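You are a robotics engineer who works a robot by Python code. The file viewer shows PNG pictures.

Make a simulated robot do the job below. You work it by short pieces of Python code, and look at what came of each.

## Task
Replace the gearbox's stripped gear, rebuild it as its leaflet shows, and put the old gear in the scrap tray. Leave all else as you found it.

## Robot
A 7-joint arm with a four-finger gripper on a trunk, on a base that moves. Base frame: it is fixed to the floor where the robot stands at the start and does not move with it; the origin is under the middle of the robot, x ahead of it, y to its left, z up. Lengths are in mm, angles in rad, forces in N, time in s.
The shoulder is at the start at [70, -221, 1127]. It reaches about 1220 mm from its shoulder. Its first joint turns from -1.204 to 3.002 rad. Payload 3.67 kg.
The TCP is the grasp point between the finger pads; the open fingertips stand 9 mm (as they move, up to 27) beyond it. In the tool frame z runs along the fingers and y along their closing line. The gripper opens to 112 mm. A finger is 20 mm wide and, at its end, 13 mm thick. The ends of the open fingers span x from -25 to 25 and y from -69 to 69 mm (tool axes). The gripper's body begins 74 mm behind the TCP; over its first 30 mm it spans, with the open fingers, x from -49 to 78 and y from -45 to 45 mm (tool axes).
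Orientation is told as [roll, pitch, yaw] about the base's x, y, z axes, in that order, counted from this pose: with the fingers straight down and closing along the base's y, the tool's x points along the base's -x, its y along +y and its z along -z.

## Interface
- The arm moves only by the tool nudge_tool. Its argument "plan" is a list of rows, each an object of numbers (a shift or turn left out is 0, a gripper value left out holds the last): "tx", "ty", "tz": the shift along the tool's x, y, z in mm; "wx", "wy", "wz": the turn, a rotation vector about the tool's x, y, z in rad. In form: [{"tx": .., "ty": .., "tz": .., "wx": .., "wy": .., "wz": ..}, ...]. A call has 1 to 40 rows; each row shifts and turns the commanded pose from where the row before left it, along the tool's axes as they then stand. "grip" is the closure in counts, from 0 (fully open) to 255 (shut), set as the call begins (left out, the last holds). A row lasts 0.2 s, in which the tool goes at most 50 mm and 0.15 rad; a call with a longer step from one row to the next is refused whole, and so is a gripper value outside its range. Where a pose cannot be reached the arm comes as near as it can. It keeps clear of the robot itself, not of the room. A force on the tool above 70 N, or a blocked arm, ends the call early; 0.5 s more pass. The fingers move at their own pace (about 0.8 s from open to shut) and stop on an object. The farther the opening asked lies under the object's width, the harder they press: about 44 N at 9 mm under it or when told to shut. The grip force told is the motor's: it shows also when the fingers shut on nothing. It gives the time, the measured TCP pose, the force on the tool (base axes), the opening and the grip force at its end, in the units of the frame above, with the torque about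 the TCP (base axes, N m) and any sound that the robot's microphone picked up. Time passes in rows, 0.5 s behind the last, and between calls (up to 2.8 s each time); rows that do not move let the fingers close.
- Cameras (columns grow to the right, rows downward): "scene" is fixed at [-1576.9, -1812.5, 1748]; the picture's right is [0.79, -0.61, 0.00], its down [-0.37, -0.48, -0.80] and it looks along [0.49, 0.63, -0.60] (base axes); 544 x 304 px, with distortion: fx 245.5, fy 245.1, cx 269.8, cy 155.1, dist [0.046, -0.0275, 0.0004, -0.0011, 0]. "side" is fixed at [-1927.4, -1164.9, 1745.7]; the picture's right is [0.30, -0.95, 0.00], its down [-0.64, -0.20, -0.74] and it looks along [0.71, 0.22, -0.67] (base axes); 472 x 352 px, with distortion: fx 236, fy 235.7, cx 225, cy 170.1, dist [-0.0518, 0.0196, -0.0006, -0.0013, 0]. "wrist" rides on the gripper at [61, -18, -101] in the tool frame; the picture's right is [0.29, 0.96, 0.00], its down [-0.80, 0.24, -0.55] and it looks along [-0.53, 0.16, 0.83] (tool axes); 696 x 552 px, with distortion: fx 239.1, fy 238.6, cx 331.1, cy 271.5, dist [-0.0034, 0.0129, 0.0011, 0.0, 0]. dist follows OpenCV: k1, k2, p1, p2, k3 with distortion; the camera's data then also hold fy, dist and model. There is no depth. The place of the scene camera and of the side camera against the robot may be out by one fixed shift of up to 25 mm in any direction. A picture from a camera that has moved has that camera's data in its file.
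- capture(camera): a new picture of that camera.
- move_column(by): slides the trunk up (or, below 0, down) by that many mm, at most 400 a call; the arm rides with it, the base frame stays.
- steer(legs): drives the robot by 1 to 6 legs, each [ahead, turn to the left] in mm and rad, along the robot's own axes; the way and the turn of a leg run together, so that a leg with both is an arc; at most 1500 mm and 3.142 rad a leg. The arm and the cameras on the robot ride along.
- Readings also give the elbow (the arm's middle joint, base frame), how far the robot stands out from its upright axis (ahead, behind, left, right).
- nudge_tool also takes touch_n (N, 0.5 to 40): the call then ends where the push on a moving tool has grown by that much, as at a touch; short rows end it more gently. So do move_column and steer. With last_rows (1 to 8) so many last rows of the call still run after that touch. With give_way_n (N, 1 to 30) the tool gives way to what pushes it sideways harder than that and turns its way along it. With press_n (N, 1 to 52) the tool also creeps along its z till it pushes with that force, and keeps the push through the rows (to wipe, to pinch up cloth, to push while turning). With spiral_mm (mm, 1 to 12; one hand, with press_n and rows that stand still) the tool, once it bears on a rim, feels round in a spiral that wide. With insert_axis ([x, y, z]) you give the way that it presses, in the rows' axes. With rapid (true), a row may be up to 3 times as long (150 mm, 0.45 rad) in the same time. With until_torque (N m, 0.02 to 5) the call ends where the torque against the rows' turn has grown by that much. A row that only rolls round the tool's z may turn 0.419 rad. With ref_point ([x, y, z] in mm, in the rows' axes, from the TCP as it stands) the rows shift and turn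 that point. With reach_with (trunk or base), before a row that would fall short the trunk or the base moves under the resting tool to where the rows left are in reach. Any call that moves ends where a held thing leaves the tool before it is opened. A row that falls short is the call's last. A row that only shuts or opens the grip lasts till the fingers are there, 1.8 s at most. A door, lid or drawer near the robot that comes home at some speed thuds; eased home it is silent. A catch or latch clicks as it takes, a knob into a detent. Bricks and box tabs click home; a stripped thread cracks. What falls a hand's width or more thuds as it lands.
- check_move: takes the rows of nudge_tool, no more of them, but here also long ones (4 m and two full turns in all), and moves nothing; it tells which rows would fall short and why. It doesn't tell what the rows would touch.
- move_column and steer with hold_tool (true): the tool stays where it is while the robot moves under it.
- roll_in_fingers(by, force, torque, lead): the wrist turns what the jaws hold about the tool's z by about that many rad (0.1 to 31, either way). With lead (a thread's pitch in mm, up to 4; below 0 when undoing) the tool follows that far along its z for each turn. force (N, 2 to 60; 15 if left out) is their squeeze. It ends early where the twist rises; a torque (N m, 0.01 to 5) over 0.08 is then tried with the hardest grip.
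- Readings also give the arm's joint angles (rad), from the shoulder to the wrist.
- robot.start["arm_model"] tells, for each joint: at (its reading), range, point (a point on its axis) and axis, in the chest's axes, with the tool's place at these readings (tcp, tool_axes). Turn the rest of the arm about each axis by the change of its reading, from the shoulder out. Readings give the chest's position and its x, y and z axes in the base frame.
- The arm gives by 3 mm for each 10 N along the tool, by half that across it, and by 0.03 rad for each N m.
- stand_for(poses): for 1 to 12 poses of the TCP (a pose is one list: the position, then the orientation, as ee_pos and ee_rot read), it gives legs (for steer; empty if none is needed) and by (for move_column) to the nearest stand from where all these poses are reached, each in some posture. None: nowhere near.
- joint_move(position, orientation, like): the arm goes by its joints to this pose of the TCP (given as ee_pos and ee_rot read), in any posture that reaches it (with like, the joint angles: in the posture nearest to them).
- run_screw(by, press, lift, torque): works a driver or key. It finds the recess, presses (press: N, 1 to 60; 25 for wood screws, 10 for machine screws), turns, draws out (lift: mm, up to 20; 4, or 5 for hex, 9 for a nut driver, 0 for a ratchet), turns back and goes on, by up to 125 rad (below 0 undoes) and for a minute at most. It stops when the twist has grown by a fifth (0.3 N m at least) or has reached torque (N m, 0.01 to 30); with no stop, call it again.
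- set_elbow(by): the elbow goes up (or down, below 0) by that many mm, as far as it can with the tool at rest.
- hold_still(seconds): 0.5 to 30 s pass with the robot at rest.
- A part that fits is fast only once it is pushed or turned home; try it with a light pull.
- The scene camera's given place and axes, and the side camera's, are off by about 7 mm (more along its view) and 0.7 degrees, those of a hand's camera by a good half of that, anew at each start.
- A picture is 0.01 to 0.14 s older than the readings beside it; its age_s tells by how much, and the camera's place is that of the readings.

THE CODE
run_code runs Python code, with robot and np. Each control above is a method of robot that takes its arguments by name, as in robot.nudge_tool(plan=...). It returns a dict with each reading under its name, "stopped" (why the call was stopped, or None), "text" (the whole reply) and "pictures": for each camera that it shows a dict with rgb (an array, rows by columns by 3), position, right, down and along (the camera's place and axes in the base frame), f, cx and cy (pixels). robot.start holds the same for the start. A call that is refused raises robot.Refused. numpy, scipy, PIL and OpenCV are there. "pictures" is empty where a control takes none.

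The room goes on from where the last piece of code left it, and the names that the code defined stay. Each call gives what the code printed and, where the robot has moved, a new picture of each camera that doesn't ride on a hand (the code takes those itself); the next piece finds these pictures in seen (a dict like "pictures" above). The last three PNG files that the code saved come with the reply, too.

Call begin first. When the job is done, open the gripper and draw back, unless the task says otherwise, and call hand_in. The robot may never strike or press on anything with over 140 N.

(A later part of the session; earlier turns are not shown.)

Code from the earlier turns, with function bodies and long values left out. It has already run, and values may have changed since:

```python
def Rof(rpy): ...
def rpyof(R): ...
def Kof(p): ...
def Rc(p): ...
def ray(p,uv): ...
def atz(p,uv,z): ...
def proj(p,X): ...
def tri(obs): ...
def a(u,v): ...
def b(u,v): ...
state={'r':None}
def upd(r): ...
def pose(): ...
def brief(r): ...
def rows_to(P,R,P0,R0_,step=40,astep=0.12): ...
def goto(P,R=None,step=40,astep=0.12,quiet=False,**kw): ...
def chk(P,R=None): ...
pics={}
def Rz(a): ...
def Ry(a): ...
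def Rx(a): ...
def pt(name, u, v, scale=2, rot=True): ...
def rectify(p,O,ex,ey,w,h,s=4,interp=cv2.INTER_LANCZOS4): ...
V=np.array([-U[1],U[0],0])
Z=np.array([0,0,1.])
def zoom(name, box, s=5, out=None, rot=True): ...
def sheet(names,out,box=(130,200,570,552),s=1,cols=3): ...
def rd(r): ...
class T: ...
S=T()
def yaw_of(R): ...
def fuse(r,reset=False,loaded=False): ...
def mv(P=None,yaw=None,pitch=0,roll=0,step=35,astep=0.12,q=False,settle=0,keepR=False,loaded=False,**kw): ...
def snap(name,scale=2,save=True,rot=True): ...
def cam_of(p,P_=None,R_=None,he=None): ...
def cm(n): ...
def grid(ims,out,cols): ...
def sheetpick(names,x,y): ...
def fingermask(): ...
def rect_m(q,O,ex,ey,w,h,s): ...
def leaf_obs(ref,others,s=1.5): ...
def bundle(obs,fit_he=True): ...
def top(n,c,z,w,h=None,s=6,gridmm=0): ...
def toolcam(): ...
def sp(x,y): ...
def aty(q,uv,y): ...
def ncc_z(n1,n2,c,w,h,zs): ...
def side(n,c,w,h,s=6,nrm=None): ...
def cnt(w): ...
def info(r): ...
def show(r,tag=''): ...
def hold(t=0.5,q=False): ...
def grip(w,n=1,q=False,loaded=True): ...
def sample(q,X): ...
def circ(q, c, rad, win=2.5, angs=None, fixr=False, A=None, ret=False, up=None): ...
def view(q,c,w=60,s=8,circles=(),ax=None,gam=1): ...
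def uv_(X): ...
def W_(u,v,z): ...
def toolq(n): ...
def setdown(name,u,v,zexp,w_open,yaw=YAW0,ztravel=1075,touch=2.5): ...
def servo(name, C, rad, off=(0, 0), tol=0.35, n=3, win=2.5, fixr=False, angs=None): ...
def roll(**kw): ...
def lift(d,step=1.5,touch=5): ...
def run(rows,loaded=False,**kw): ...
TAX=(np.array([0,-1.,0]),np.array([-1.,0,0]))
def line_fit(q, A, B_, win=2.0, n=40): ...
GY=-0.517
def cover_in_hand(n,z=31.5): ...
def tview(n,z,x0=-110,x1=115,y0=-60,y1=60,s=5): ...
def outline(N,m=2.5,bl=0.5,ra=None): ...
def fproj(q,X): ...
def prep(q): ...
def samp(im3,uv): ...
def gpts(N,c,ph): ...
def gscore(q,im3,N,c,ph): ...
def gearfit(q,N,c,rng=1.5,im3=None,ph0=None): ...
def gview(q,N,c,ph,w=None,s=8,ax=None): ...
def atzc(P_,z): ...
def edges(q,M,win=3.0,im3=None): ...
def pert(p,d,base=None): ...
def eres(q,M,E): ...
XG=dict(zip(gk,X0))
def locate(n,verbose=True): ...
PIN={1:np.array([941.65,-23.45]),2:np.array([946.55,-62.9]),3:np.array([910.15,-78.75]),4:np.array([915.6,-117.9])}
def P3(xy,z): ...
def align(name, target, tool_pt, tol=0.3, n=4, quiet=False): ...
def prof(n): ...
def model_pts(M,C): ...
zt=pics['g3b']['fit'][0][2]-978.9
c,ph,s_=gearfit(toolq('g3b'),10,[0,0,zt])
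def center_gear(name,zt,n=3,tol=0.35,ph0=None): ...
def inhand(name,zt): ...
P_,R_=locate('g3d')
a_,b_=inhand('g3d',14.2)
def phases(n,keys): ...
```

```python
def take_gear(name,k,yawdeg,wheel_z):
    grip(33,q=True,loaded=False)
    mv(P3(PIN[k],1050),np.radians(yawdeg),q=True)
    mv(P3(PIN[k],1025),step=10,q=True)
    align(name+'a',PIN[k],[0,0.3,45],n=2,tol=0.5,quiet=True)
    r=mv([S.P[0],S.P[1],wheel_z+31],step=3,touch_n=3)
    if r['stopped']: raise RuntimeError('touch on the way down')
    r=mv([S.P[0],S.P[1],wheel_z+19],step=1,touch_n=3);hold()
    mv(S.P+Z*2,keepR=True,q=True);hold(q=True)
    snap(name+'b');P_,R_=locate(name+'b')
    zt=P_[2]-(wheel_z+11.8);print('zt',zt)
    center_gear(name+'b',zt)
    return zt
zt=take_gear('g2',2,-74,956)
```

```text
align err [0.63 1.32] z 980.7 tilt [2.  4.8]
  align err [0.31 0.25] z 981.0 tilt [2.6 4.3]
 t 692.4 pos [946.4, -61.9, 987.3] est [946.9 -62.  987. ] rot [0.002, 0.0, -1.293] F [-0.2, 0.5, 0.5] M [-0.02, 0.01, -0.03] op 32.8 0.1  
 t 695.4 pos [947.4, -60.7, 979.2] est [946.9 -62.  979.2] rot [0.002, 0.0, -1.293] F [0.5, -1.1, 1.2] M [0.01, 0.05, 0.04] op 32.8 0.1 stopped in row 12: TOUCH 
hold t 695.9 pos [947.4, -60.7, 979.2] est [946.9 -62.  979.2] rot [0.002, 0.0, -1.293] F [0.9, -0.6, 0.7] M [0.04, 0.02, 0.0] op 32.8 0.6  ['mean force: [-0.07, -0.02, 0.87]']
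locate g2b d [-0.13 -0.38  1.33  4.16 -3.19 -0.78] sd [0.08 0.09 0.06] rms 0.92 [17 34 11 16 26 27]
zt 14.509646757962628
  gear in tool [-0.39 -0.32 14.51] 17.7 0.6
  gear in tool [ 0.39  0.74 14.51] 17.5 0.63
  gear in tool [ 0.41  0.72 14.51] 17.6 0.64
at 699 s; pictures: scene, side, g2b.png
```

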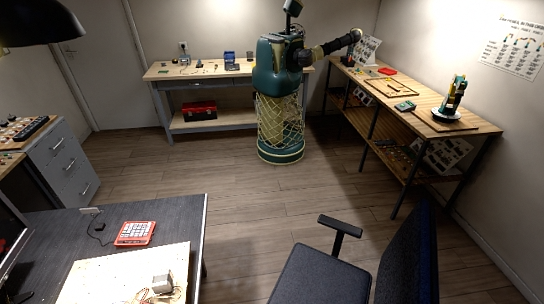

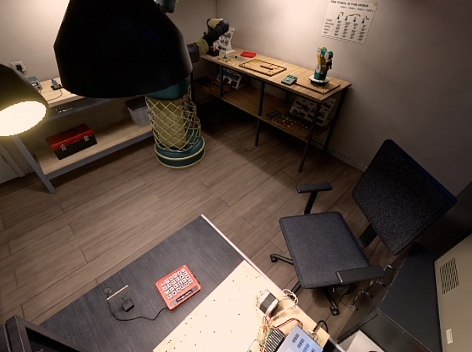

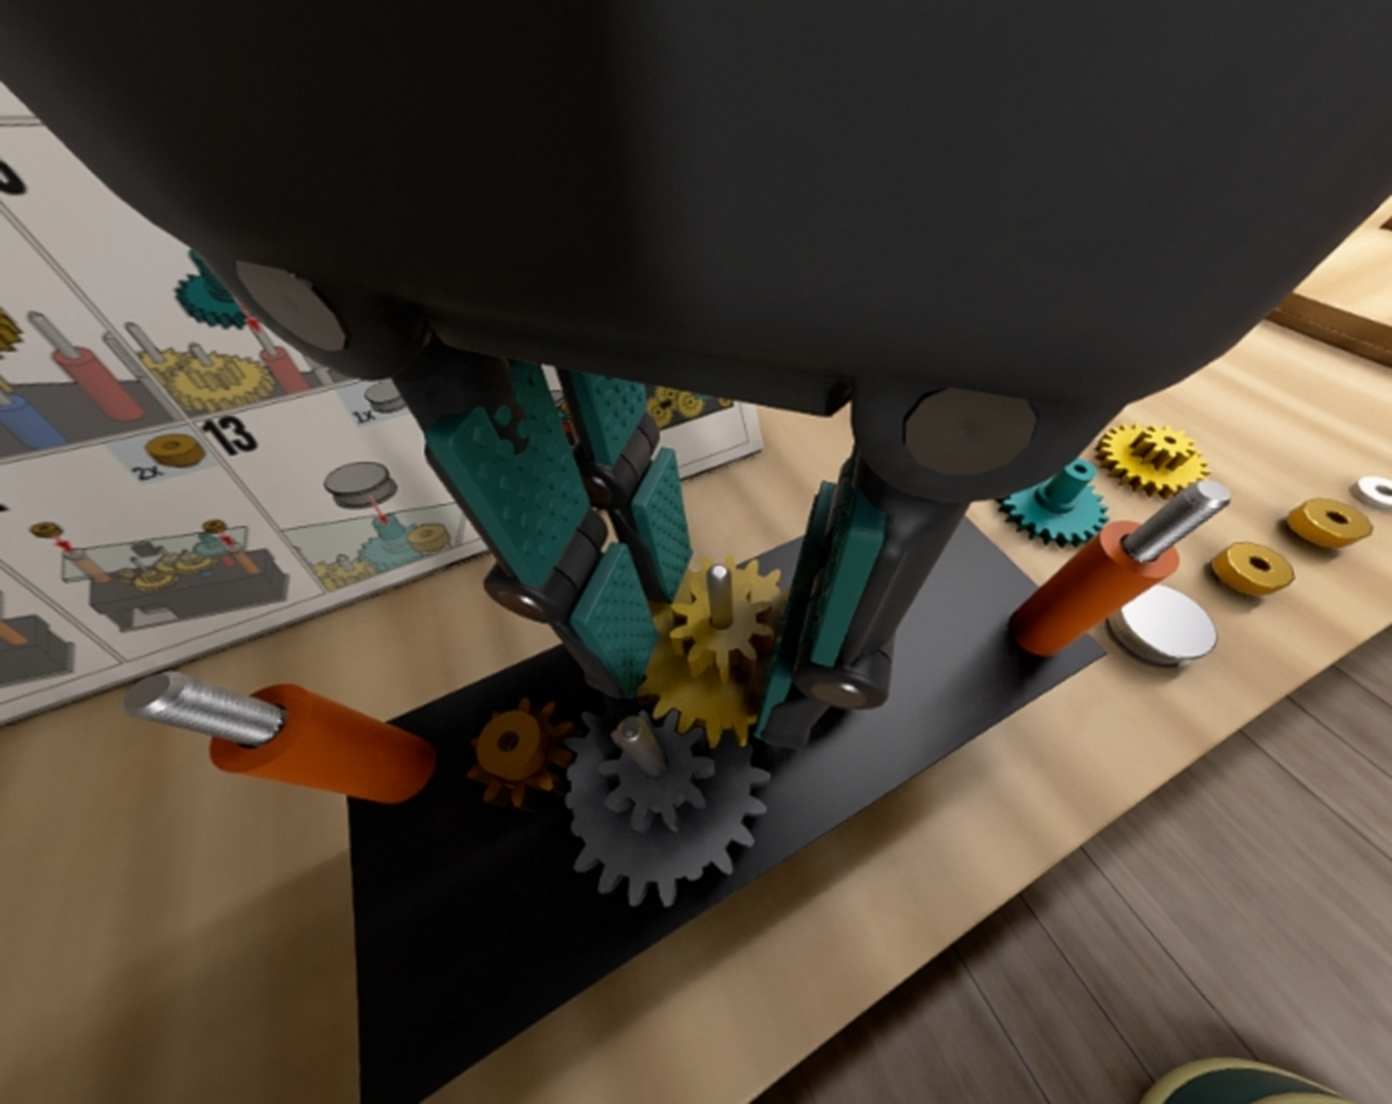

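```python
def bore(name,zt,c0=(0,0.3)):
    c,r_,k=circ(toolq(name),[c0[0],c0[1],zt],2.9,win=1.3);print('  bore',c.round(2),round(r_,2),k);return c
grip(27,2,q=True);grip(17,3);hold()
snap('g2c',save=False);locate('g2c');inhand('g2c',zt)
lift(5,step=1,touch=3)
lift(20,step=1,touch=3)
lift(22,step=1.5,touch=3);hold(q=True)
snap('g2d',save=False);P_,R_=locate('g2d');c=bore('g2d',zt);print(P_+R_@(c+[0,0,20]),PIN[2])
lift(40,step=5,touch=3)
assert state['r']['opening']>22
setdown('g2',382,38,897,34,yaw=S.yaw,touch=3)
mv([S.P[0],S.P[1],1060],q=True)
mv(P3(PIN[1],1060)+V*35,GY,q=True);hold(q=True)
snap('g1a');locate('g1a')
phases('g1a',['g1P','g1W','mot'])
```

```text
grip t 701.1 pos [947.7, -62.4, 980.4] est [947.  -61.7 981. ] rot [0.002, 0.002, -1.293] F [-0.4, 0.0, 0.3] M [-0.02, 0.03, 0.02] op 24.2 26.0  ['mean force: [0.0, -0.05, 0.06]']
hold t 701.6 pos [947.7, -62.4, 980.4] est [947.  -61.7 981. ] rot [0.002, 0.002, -1.293] F [0.1, 0.4, 0.6] M [0.02, 0.01, -0.04] op 24.2 25.7  ['mean force: [0.09, -0.08, 0.43]']
locate g2c d [-0.82 -1.22  1.6   0.75 -1.91 -0.64] sd [0.08 0.08 0.06] rms 0.68 [18 32 12 16 26 18]
  in hand P [ 0.38  0.21 14.51] 16.9 0.38  W [ 0.8   0.28 26.31] 4.4 0.15
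 t 702.9 pos [946.4, -61.8, 985.0] est [947.  -61.7 985.9] rot [0.002, 0.0, -1.293] F [-0.2, 0.2, -0.4] M [0.03, 0.01, 0.03] op 24.2 26.0  
 t 707.3 pos [947.1, -61.8, 1006.6] est [ 947.   -61.7 1006. ] rot [0.002, 0.002, -1.293] F [0.1, 0.3, -0.8] M [0.03, 0.0, 0.01] op 24.2 26.3  
 t 710.6 pos [946.7, -62.8, 1028.8] est [ 946.9  -61.8 1028.1] rot [0.002, 0.002, -1.293] F [0.1, -0.5, -0.3] M [-0.02, -0.01, -0.05] op 24.2 26.1  
locate g2d d [-0.99 -1.15  1.63  4.99 -1.42 -0.75] sd [0.15 0.15 0.09] rms 0.83 [13 36 14 17 27 28]
  bore [ 0.58  0.04 14.51] 3.19 72
[945.906 -62.213 995.194] [946.55 -62.9 ]
 t 713.2 pos [946.9, -62.2, 1068.3] est [ 946.9  -61.9 1068.1] rot [0.002, 0.002, -1.293] F [0.1, -0.2, 0.7] M [0.01, 0.01, 0.0] op 24.2 25.7  
 t 721.6 pos [768.8, -408.9, 897.8] est [ 767.9 -407.9  897.8] rot [0.001, 0.003, -1.294] F [0.0, -0.6, 0.8] M [0.03, 0.04, 0.0] op 24.2 26.3 stopped in row 9: TOUCH 
hold t 722.1 pos [768.8, -408.9, 897.8] est [ 767.9 -407.9  897.8] rot [0.001, 0.003, -1.294] F [0.1, 0.8, 0.8] M [0.05, 0.0, -0.02] op 24.2 26.2  ['mean force: [0.3, 0.23, 1.76]']
grip t 722.8 pos [767.2, -407.7, 897.6] est [ 767.9 -407.9  897.8] rot [-0.001, 0.004, -1.294] F [-0.7, 0.8, -0.6] M [-0.03, 0.0, 0.01] op 34.1 0.1  ['mean force: [0.11, 0.14, 0.48]']
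locate g1a d [-2.38 -0.06 -0.2   0.05 -0.76  1.87] sd [0.21 0.24 0.12] rms 0.64 [32 37 17 17 28 14]
   g1P [941.85 -23.3  956.86] 34.8 0.73
   g1W [941.67 -23.3  945.  ] 15.1 0.68
   mot [978.22  -7.56 946.44] 24.0 0.75
at 729 s; pictures: scene, side, g2_up.png, g1a.png
```

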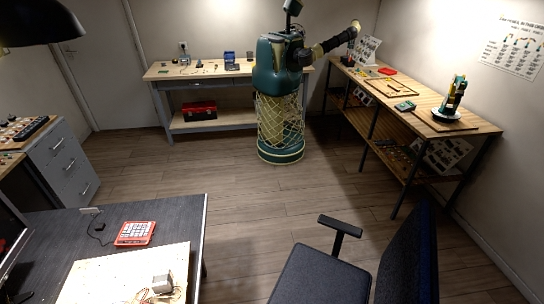

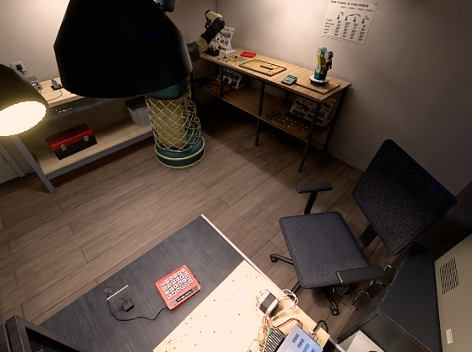

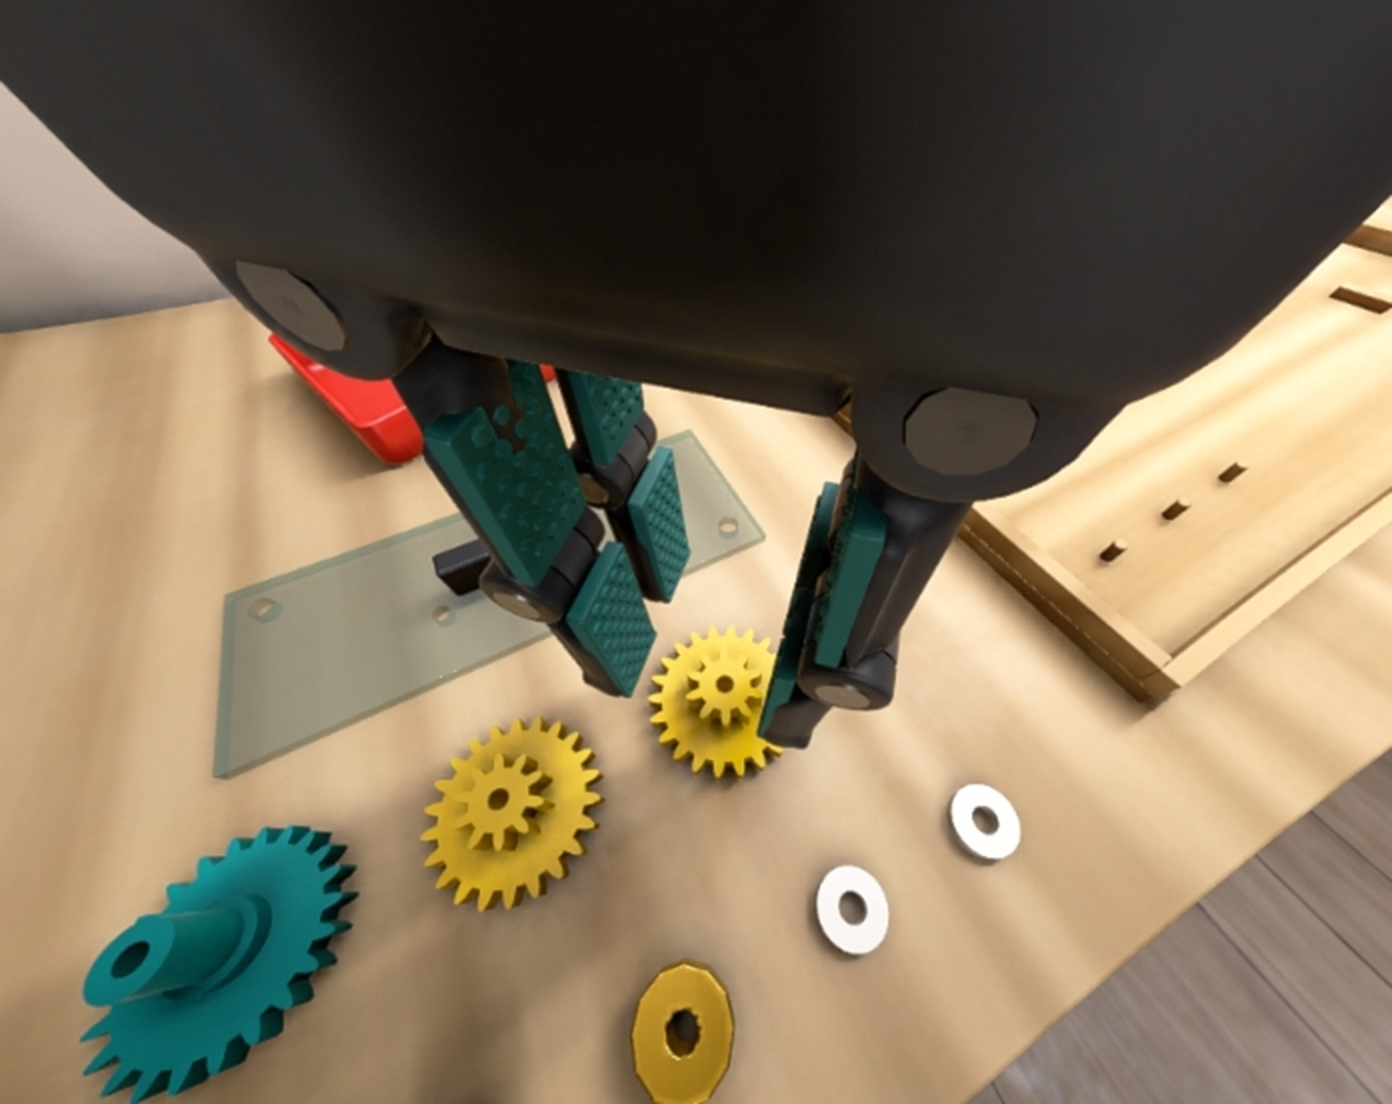

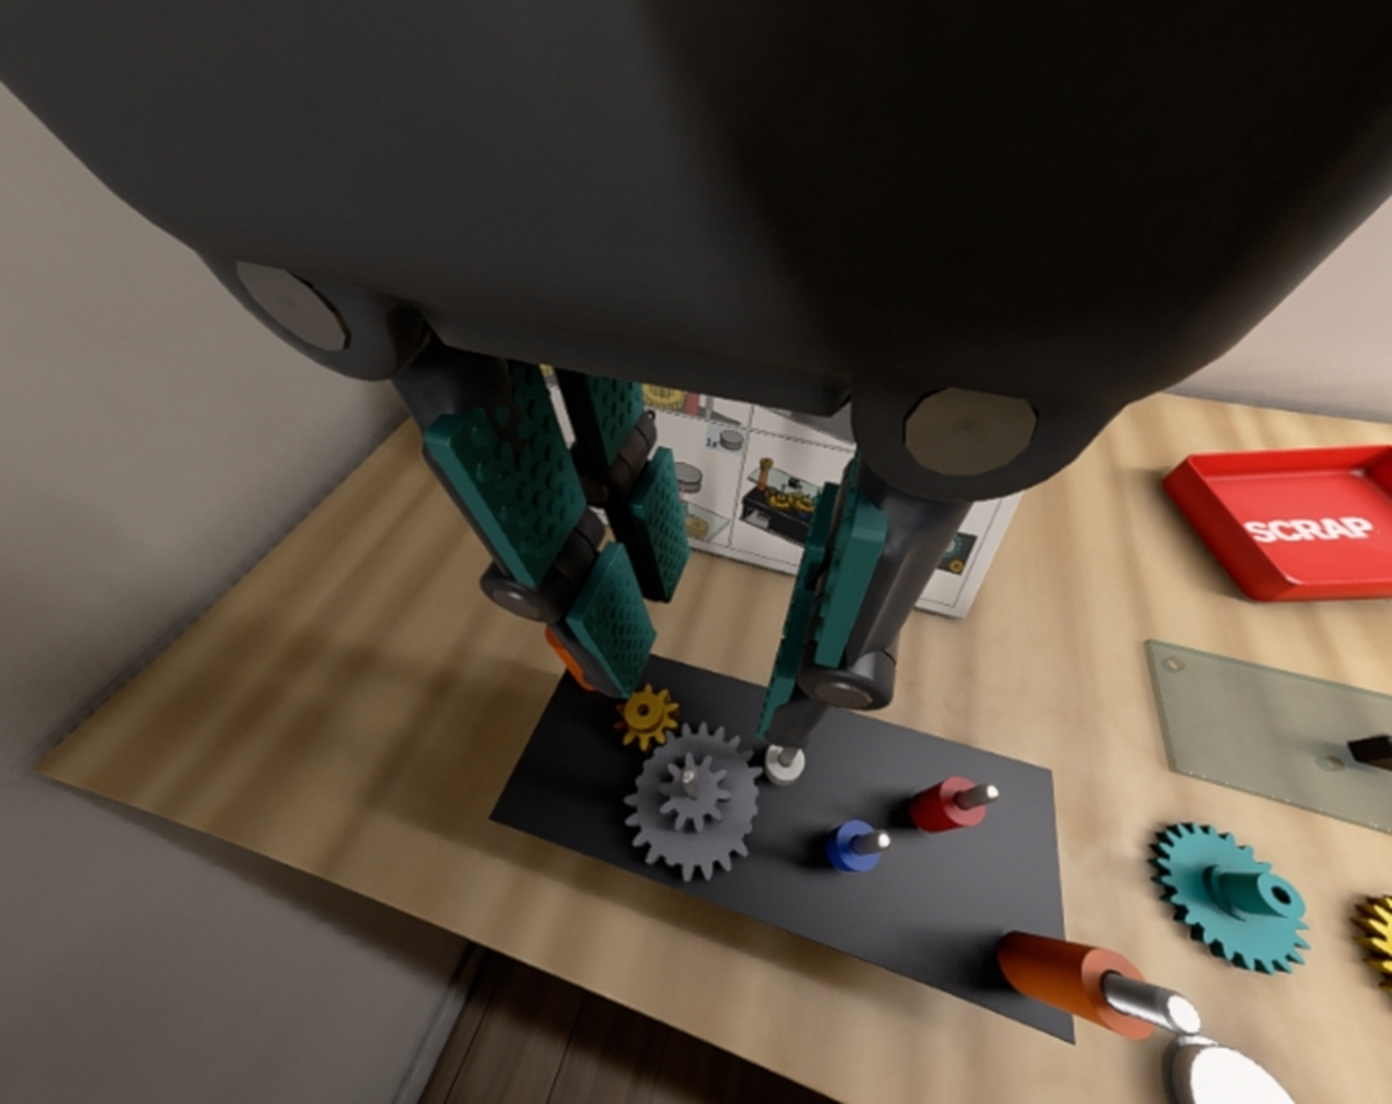

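```python
def take_gear(name,k,yawdeg,wheel_z,op=33):
    grip(op,q=True,loaded=False)
    mv(P3(PIN[k],1050),np.radians(yawdeg),q=True)
    mv(P3(PIN[k],1025),step=10,q=True)
    align(name+'a',PIN[k],[0,0.3,45],n=2,tol=0.5,quiet=True)
    r=mv([S.P[0],S.P[1],wheel_z+45],step=3,touch_n=3)
    if r['stopped']: raise RuntimeError('touch on the way down')
    align(name+'a',PIN[k],[0,0.3,30],n=2,tol=0.5,quiet=True)
    r=mv([S.P[0],S.P[1],wheel_z+26],step=2,touch_n=3)
    if r['stopped']: raise RuntimeError('touch on the way down')
    hold(q=True)
    snap(name+'b');P_,R_=locate(name+'b')
    zt=P_[2]-(wheel_z+11.8);print('zt',zt,state['r']['joint angles'])
    center_gear(name+'b',zt)
    return zt
zt=take_gear('g1',1,16.8,945,op=31)
```

```text
align err [ 0.59 -0.41] z 981.3 tilt [3. 3.]
  align err [-0.29  0.51] z 981.0 tilt [4.1 2.4]
 t 737.2 pos [941.1, -23.0, 991.0] est [941.8 -23.8 990.1] rot [-0.005, 0.003, 0.295] F [-1.0, 0.3, 0.2] M [-0.01, -0.02, 0.0] op 30.8 0.1  
  align err [0.34 0.54] z 962.0 tilt [2. 0.]
  align err [0.29 0.42] z 962.1 tilt [ 2.5 -0.8]
 t 740.8 pos [941.6, -22.7, 970.4] est [942.  -23.2 970.9] rot [0.001, 0.007, 0.294] F [-0.6, 1.0, -0.8] M [-0.02, 0.04, 0.01] op 30.8 0.0  
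locate g1b d [-0.47 -0.62  1.19  1.85 -1.08  1.38] sd [0.22 0.25 0.15] rms 0.87 [29 16  0  4  0 20]
zt 15.328794822799182 [1.787, 0.269, 1.286, 1.068, 1.868, 1.484, -2.681]
  gear in tool [ 0.13  0.3  15.33] 18.3 0.43
at 742 s; pictures: scene, side, g1b.png
```

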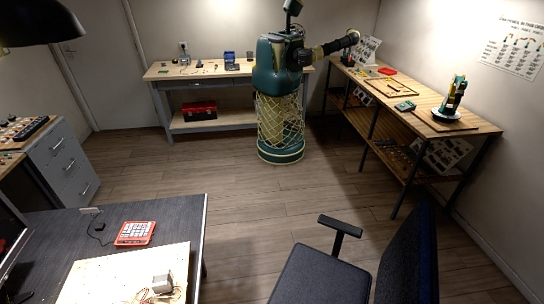

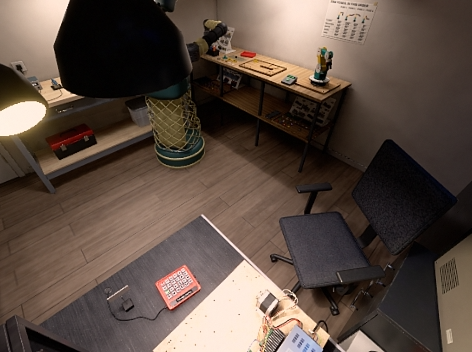

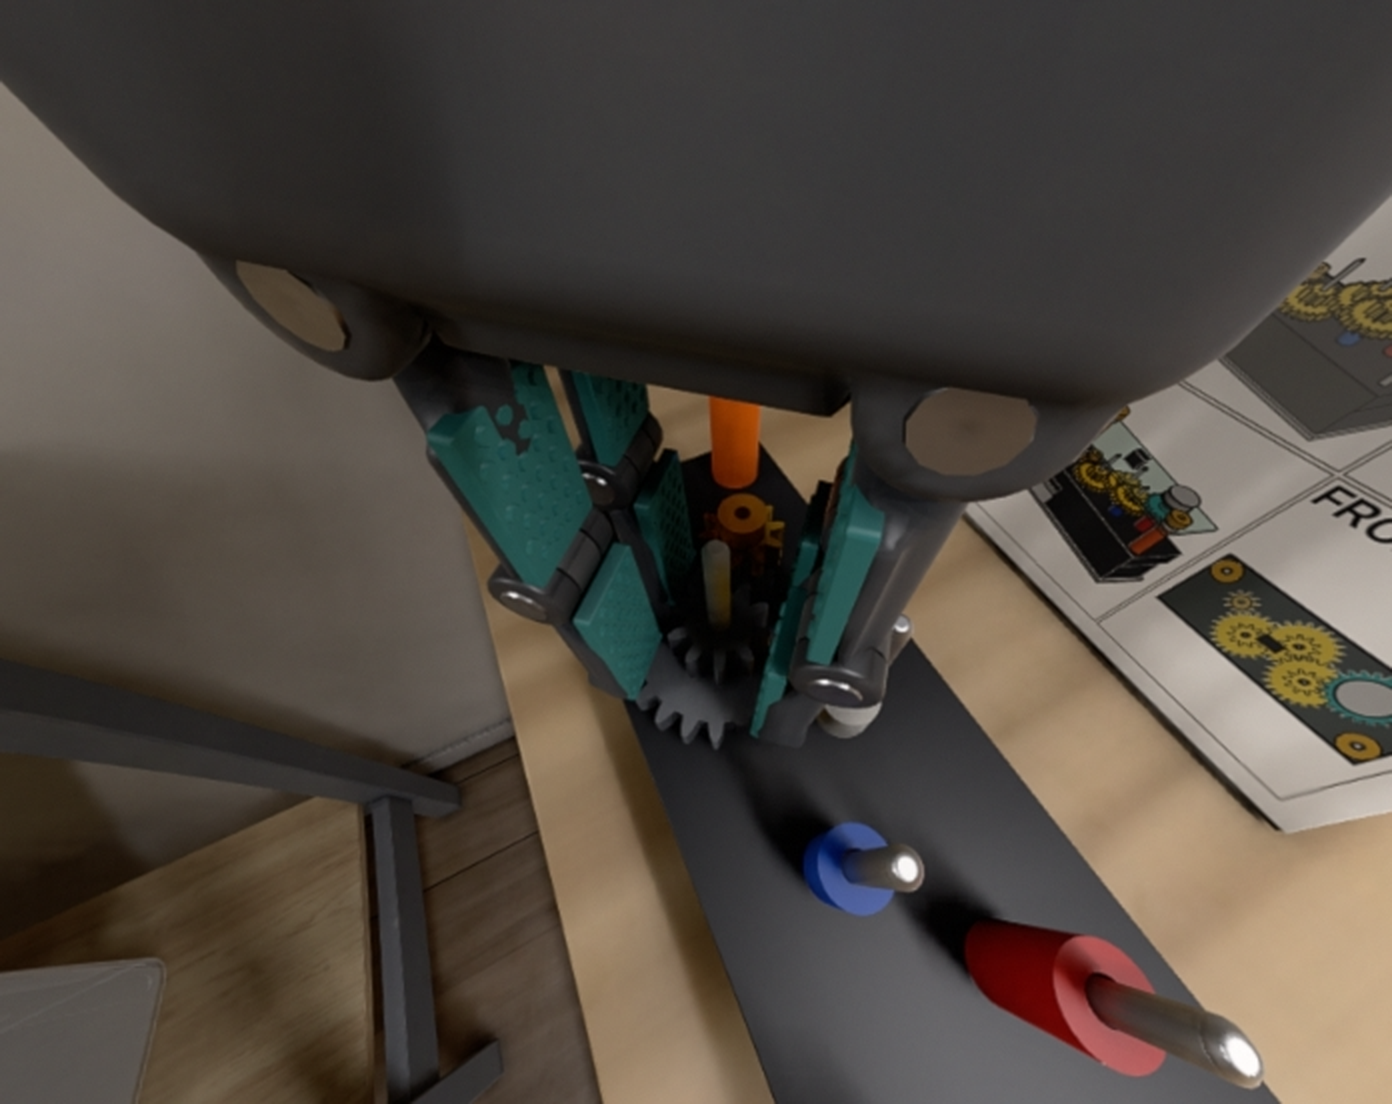

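```python
grip(27,2,q=True);grip(17,3);hold()
snap('g1c',save=False);locate('g1c');inhand('g1c',zt)
lift(6,step=1,touch=3)
lift(24,step=1,touch=3)
lift(18,step=1.5,touch=3);hold(q=True)
snap('g1d0',save=False);P_,R_=locate('g1d0');c=bore('g1d0',zt);print(P_+R_@(c+[0,0,20]),PIN[1])
lift(12,step=1.5,touch=3);hold(q=True)
snap('g1d');P_,R_=locate('g1d');c=bore('g1d',zt);print(P_+R_@(c+[0,0,20]),PIN[1])
lift(40,step=5,touch=3)
for x1,x2 in [((708,478),(1046,480)),((875,471),(1232,474)),((904,570),(1347,594)),((712,582),(1104,606))]:
    X,e=tri([(cm('t1'),pt('t1',*x1)[1]),(cm('t4e'),pt('t4e',*x2)[1])]);print(uv_(X),e)
print(uv_(atz(cm('t2'),pt('t2',547,647)[1],890)))
X,e=tri([(cm('t2'),pt('t2',547,647)[1]),(cm('g3d'),pt('g3d',1283,338)[1]),(cm('nutL_up'),pt('nutL_up',1287,367)[1])]);print(X,uv_(X),e)
```

```text
grip t 743.6 pos [942.1, -23.2, 971.9] est [942.  -23.2 970.9] rot [0.003, 0.007, 0.295] F [0.9, -0.1, 0.4] M [-0.01, 0.0, 0.0] op 24.5 26.2  ['mean force: [-0.22, -0.25, 0.42]']
hold t 744.1 pos [942.2, -23.2, 971.9] est [942.  -23.2 970.9] rot [0.003, 0.007, 0.295] F [0.2, 0.7, -0.3] M [0.02, -0.01, 0.01] op 24.5 26.4  ['mean force: [0.08, 0.22, 0.36]']
locate g1c d [-0.64 -0.82  1.61  2.28 -1.54  0.99] sd [0.23 0.25 0.16] rms 0.9 [27 16  0  3  0 22]
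  in hand P [ 0.75  0.18 15.33] 17.3 0.13  W [-0.04  1.78 27.13] 14.8 0.16
 t 745.8 pos [943.1, -22.5, 976.7] est [942.1 -23.2 976.9] rot [0.001, 0.004, 0.294] F [-0.8, 0.1, -0.2] M [0.0, 0.0, 0.01] op 24.5 26.7  
 t 751.0 pos [942.5, -24.3, 999.2] est [ 942.1  -23.3 1000.7] rot [0.001, 0.004, 0.294] F [0.6, 0.5, -1.8] M [-0.02, 0.02, 0.02] op 24.5 26.1  
 t 753.8 pos [941.9, -22.9, 1018.9] est [ 942.1  -23.2 1018.8] rot [0.003, 0.006, 0.295] F [0.4, 1.0, -0.5] M [0.0, 0.02, -0.02] op 24.5 26.8  
locate g1d0 d [-0.76 -0.13  1.55  1.64 -0.87  0.62] sd [0.31 0.3  0.21] rms 0.95 [33 20  0  1  0 27]
  bore [-0.15  0.04 15.33] 3.18 37
[941.429 -23.226 984.982] [941.65 -23.45]
 t 756.3 pos [941.4, -23.1, 1030.9] est [ 942.   -23.2 1030.8] rot [0.001, 0.005, 0.295] F [0.0, 0.1, -0.6] M [0.01, -0.01, 0.0] op 24.5 25.8  
locate g1d d [-0.67 -0.64  0.76  1.08 -0.57 -0.06] sd [0.33 0.32 0.23] rms 0.91 [32 17  0  1  0 27]
  bore [ 0.01 -0.11 15.33] 3.41 40
[941.315 -23.93  996.21 ] [941.65 -23.45]
 t 758.8 pos [942.1, -23.5, 1070.9] est [ 942.   -23.2 1070.8] rot [0.001, 0.006, 0.294] F [0.0, 0.3, 0.7] M [0.0, 0.02, -0.02] op 24.5 26.4  
[239.2 336.6 895.5] [0.99, 0.99]
[386.2 396.2 888.7] [0.59, 0.59]
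[424.1 288.4 892.1] [1.46, 1.46]
[277.  235.2 886. ] [0.64, 0.64]
[558.7 200.9 890. ]
[ 817.476 -643.524  889.963] [559.3 200.9 890. ] [0.56, 0.98, 1.23]
at 759 s; pictures: scene, side, g1d.png
```

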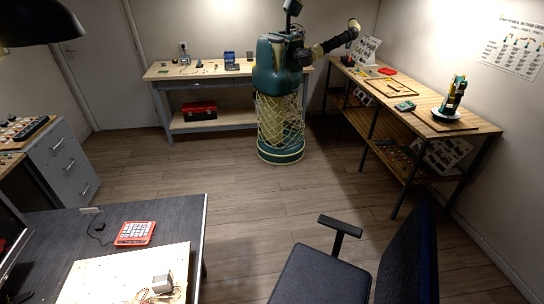

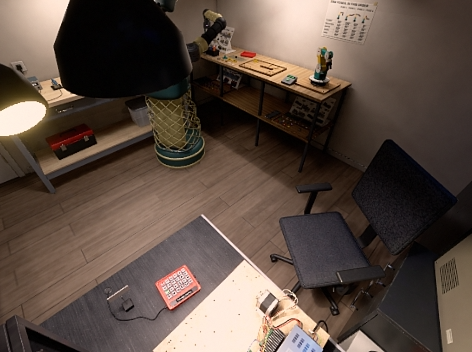

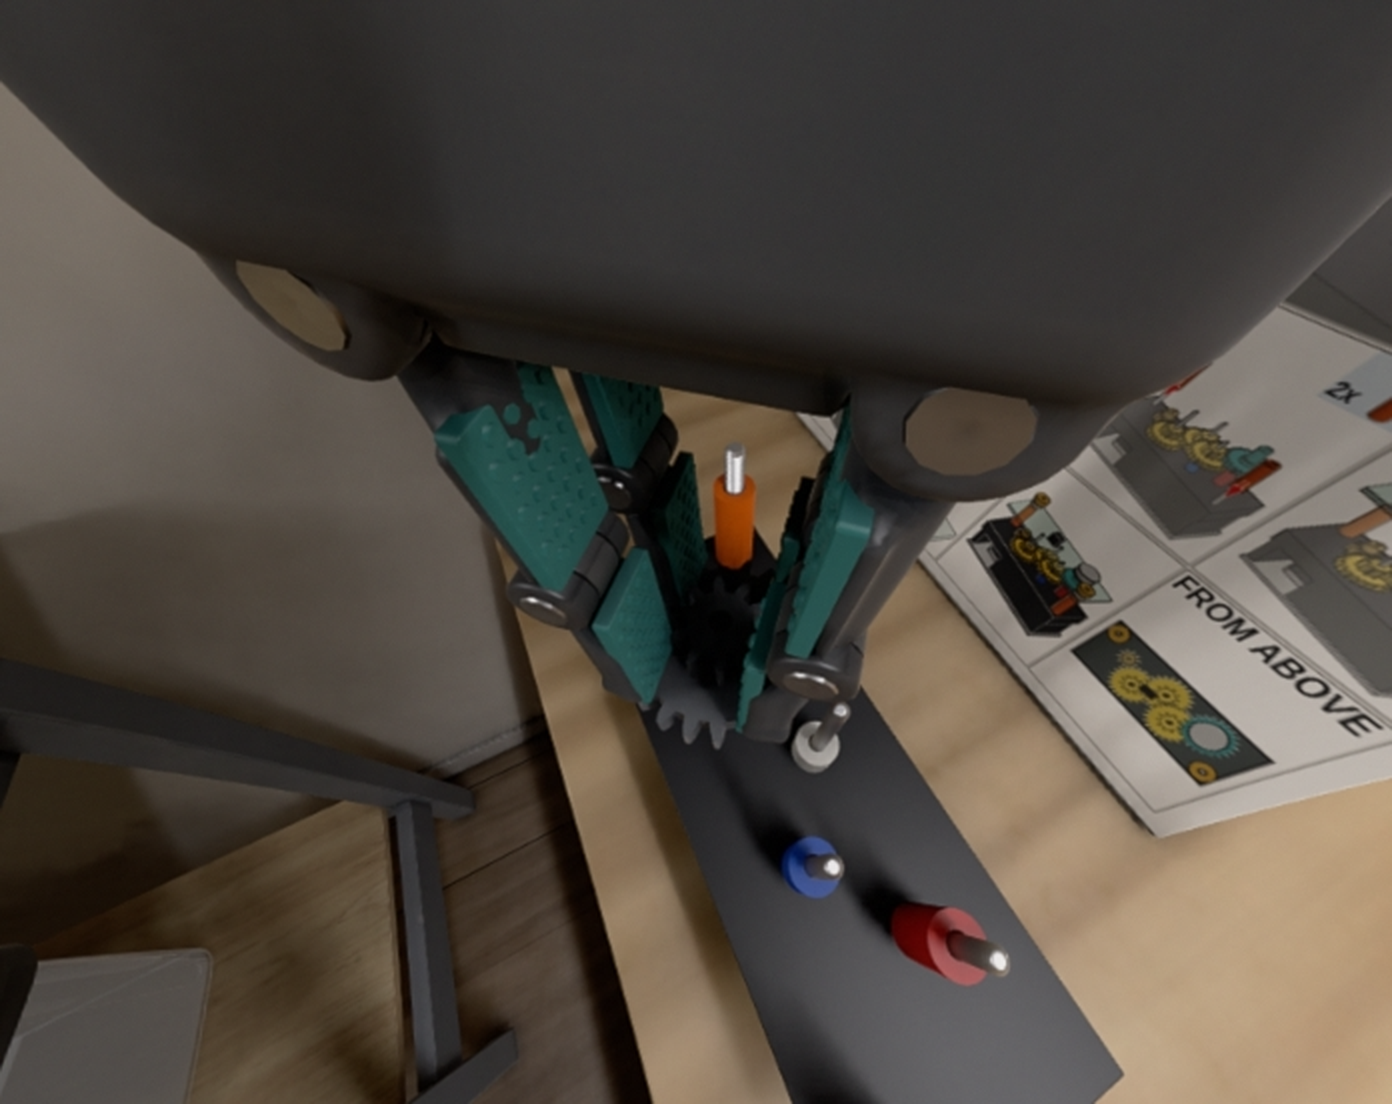

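```python
mv(P3(PIN[1],1075)+V*50,GY,q=True);hold(q=True)
snap('b0');locate('b0')
mv(W_(332,40,1075),GY,q=True,step=30)
upd(state['r']);chk(W_(332,314,900),Rof([0,0,GY]))
setdown('scrap',332,314,900,36,yaw=GY,touch=3)
```

```text
locate b0 d [ 0.48  0.14  1.52 -1.54 -3.21  0.9 ] sd [0.26 0.24 0.15] rms 0.8 [27 40 15 16 25 28]
every row is in reach
 t 768.2 pos [1019.3, -499.0, 1074.8] est [1019.3 -499.  1074.8] rot [0.001, -0.003, -0.515] F [-1.3, 0.1, 0.4] M [0.07, -0.06, 0.05] op 24.5 26.1  ['out of reach, approached as far as the arm can: row 10 (row 10: the arm is stretched; short by 15.0 mm and 0.0 rad)']
 t 773.0 pos [1030.1, -504.8, 902.2] est [1030.7 -505.4  902.2] rot [-0.001, -0.003, -0.515] F [-0.9, -1.0, -0.5] M [0.0, -0.03, 0.01] op 24.5 26.7 stopped in row 6: TOUCH 
hold t 773.5 pos [1029.9, -505.1, 902.3] est [1030.7 -505.4  902.2] rot [-0.001, -0.004, -0.515] F [-0.1, 0.1, 0.2] M [0.03, -0.01, 0.01] op 24.5 26.2  ['mean force: [-0.01, -0.23, 0.13]']
grip t 774.2 pos [1030.1, -504.1, 902.1] est [1030.7 -505.4  902.2] rot [0.001, -0.003, -0.515] F [-0.4, 0.0, 0.1] M [0.0, 0.0, 0.03] op 36.0 0.0  ['mean force: [-0.06, 0.06, 0.08]']
at 777 s; pictures: scene, side, b0.png, scrap_up.png
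```

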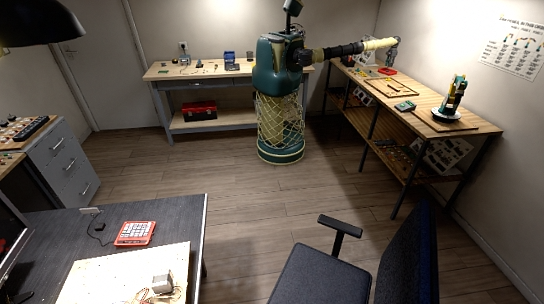

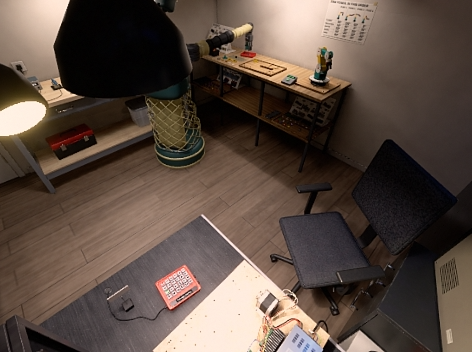

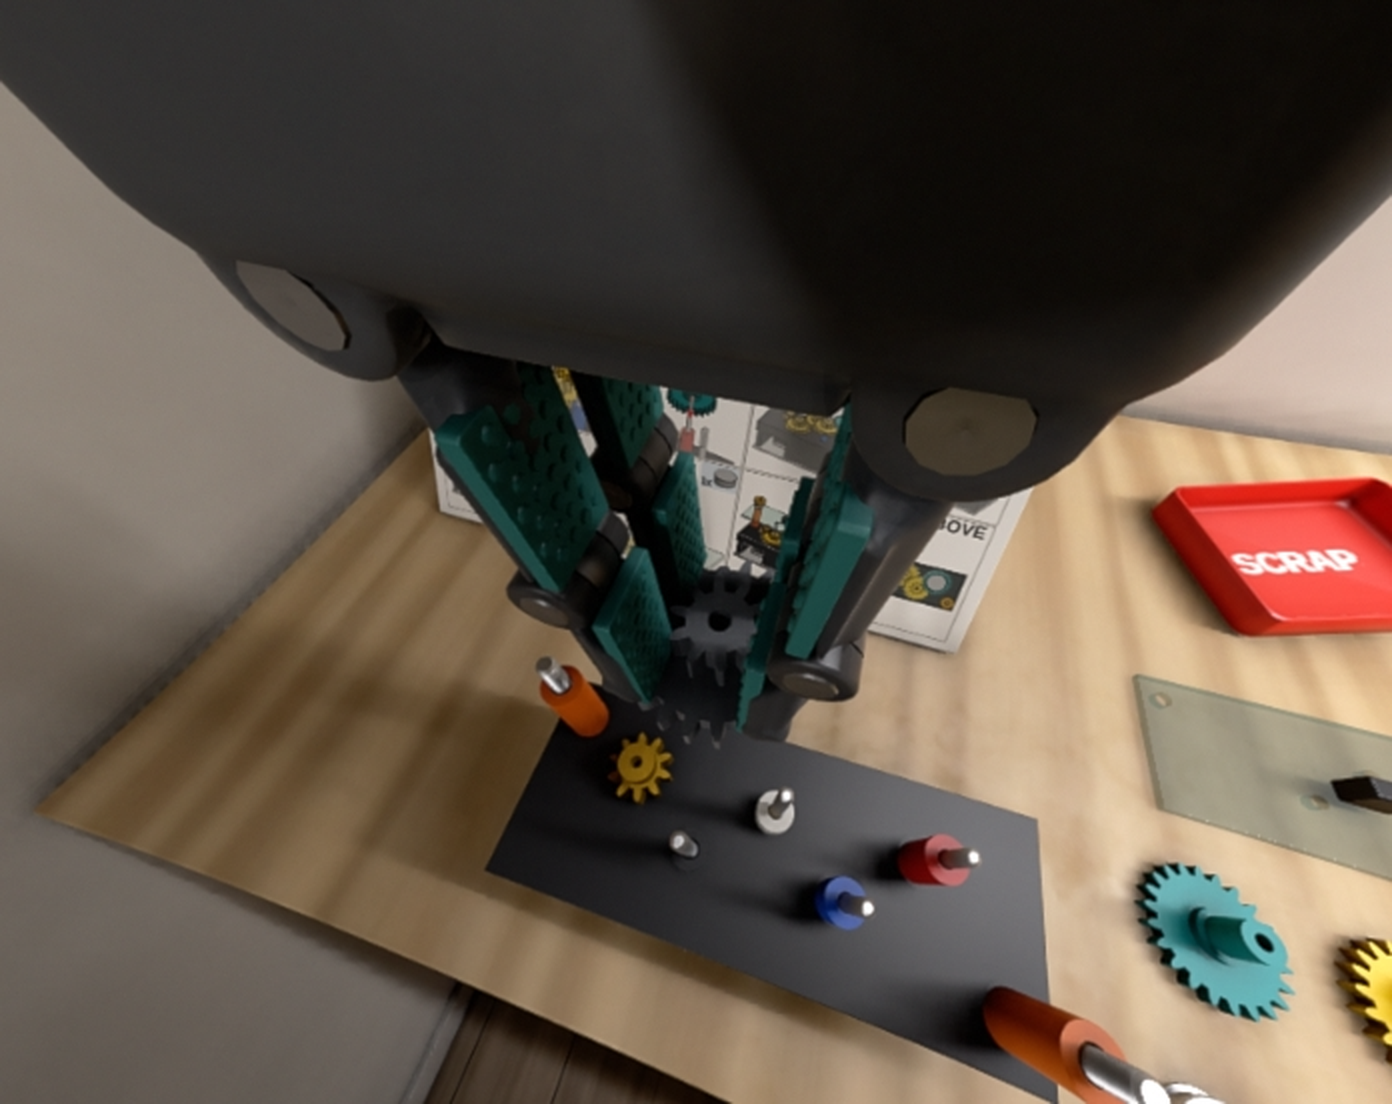

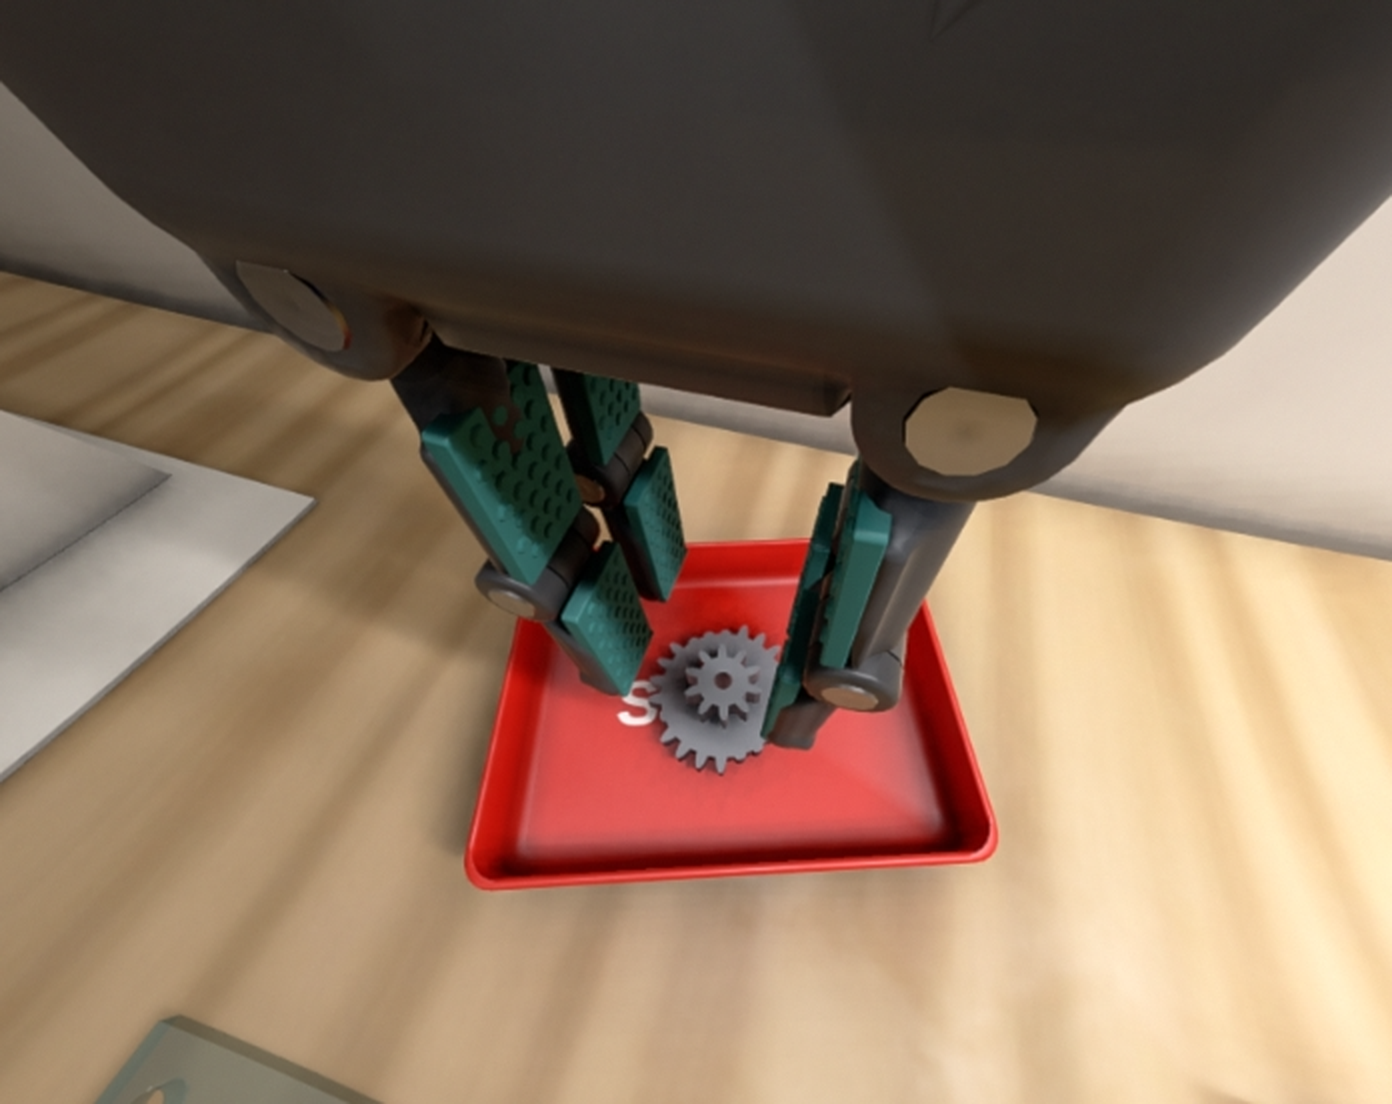

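```python
mv(W_(332,270,1000),GY,q=True)
grip(60,q=True,loaded=False)
NEW=np.array([817.5,-643.5,890.])
mv(P3(NEW,1000)+V*25,GY,q=True,step=30);hold(q=True);snap('nw0',save=False)
mv(P3(NEW,960)-V*5,GY,q=True,step=20);hold(q=True);snap('nw1')
def gear_on_table(names,c,zP):
    res=[]
    for n in names:
        im3=prep(pics[n]);a_=gearfit(cm(n),10,P3(c,zP),rng=3,im3=im3);b_=gearfit(cm(n),22,P3(a_[0],zP-11.8),rng=1.5,im3=im3)
        print(n,'P',a_[0].round(2),round(np.degrees(a_[1]),1),round(a_[2],2),'W',b_[0].round(2),round(np.degrees(b_[1]),1),round(b_[2],2));res.append((a_,b_))
    return res
res=gear_on_table(['nw0','nw1'],NEW,890)
print(tri([(cm(n),proj(cm(n),r_[0][0])[0]) for n,r_ in zip(['nw0','nw1'],res)]))
grid([gview(cm('nw1'),10,*res[1][0][:2],w=100,s=7),gview(cm('nw1'),22,*res[1][1][:2],w=100,s=7)],'sh.png',2)
```

```text
nw0 P [ 816.15 -645.24  890.  ] 27.4 0.74 W [ 816.12 -645.28  878.2 ] 14.4 0.77
nw1 P [ 816.75 -644.88  890.  ] 27.7 0.73 W [ 816.81 -644.9   878.2 ] 14.4 0.69
(array([ 815.961, -644.986,  891.897]), [0.29, 0.29])
at 783 s; pictures: scene, side, nw1.png, sh.png
```

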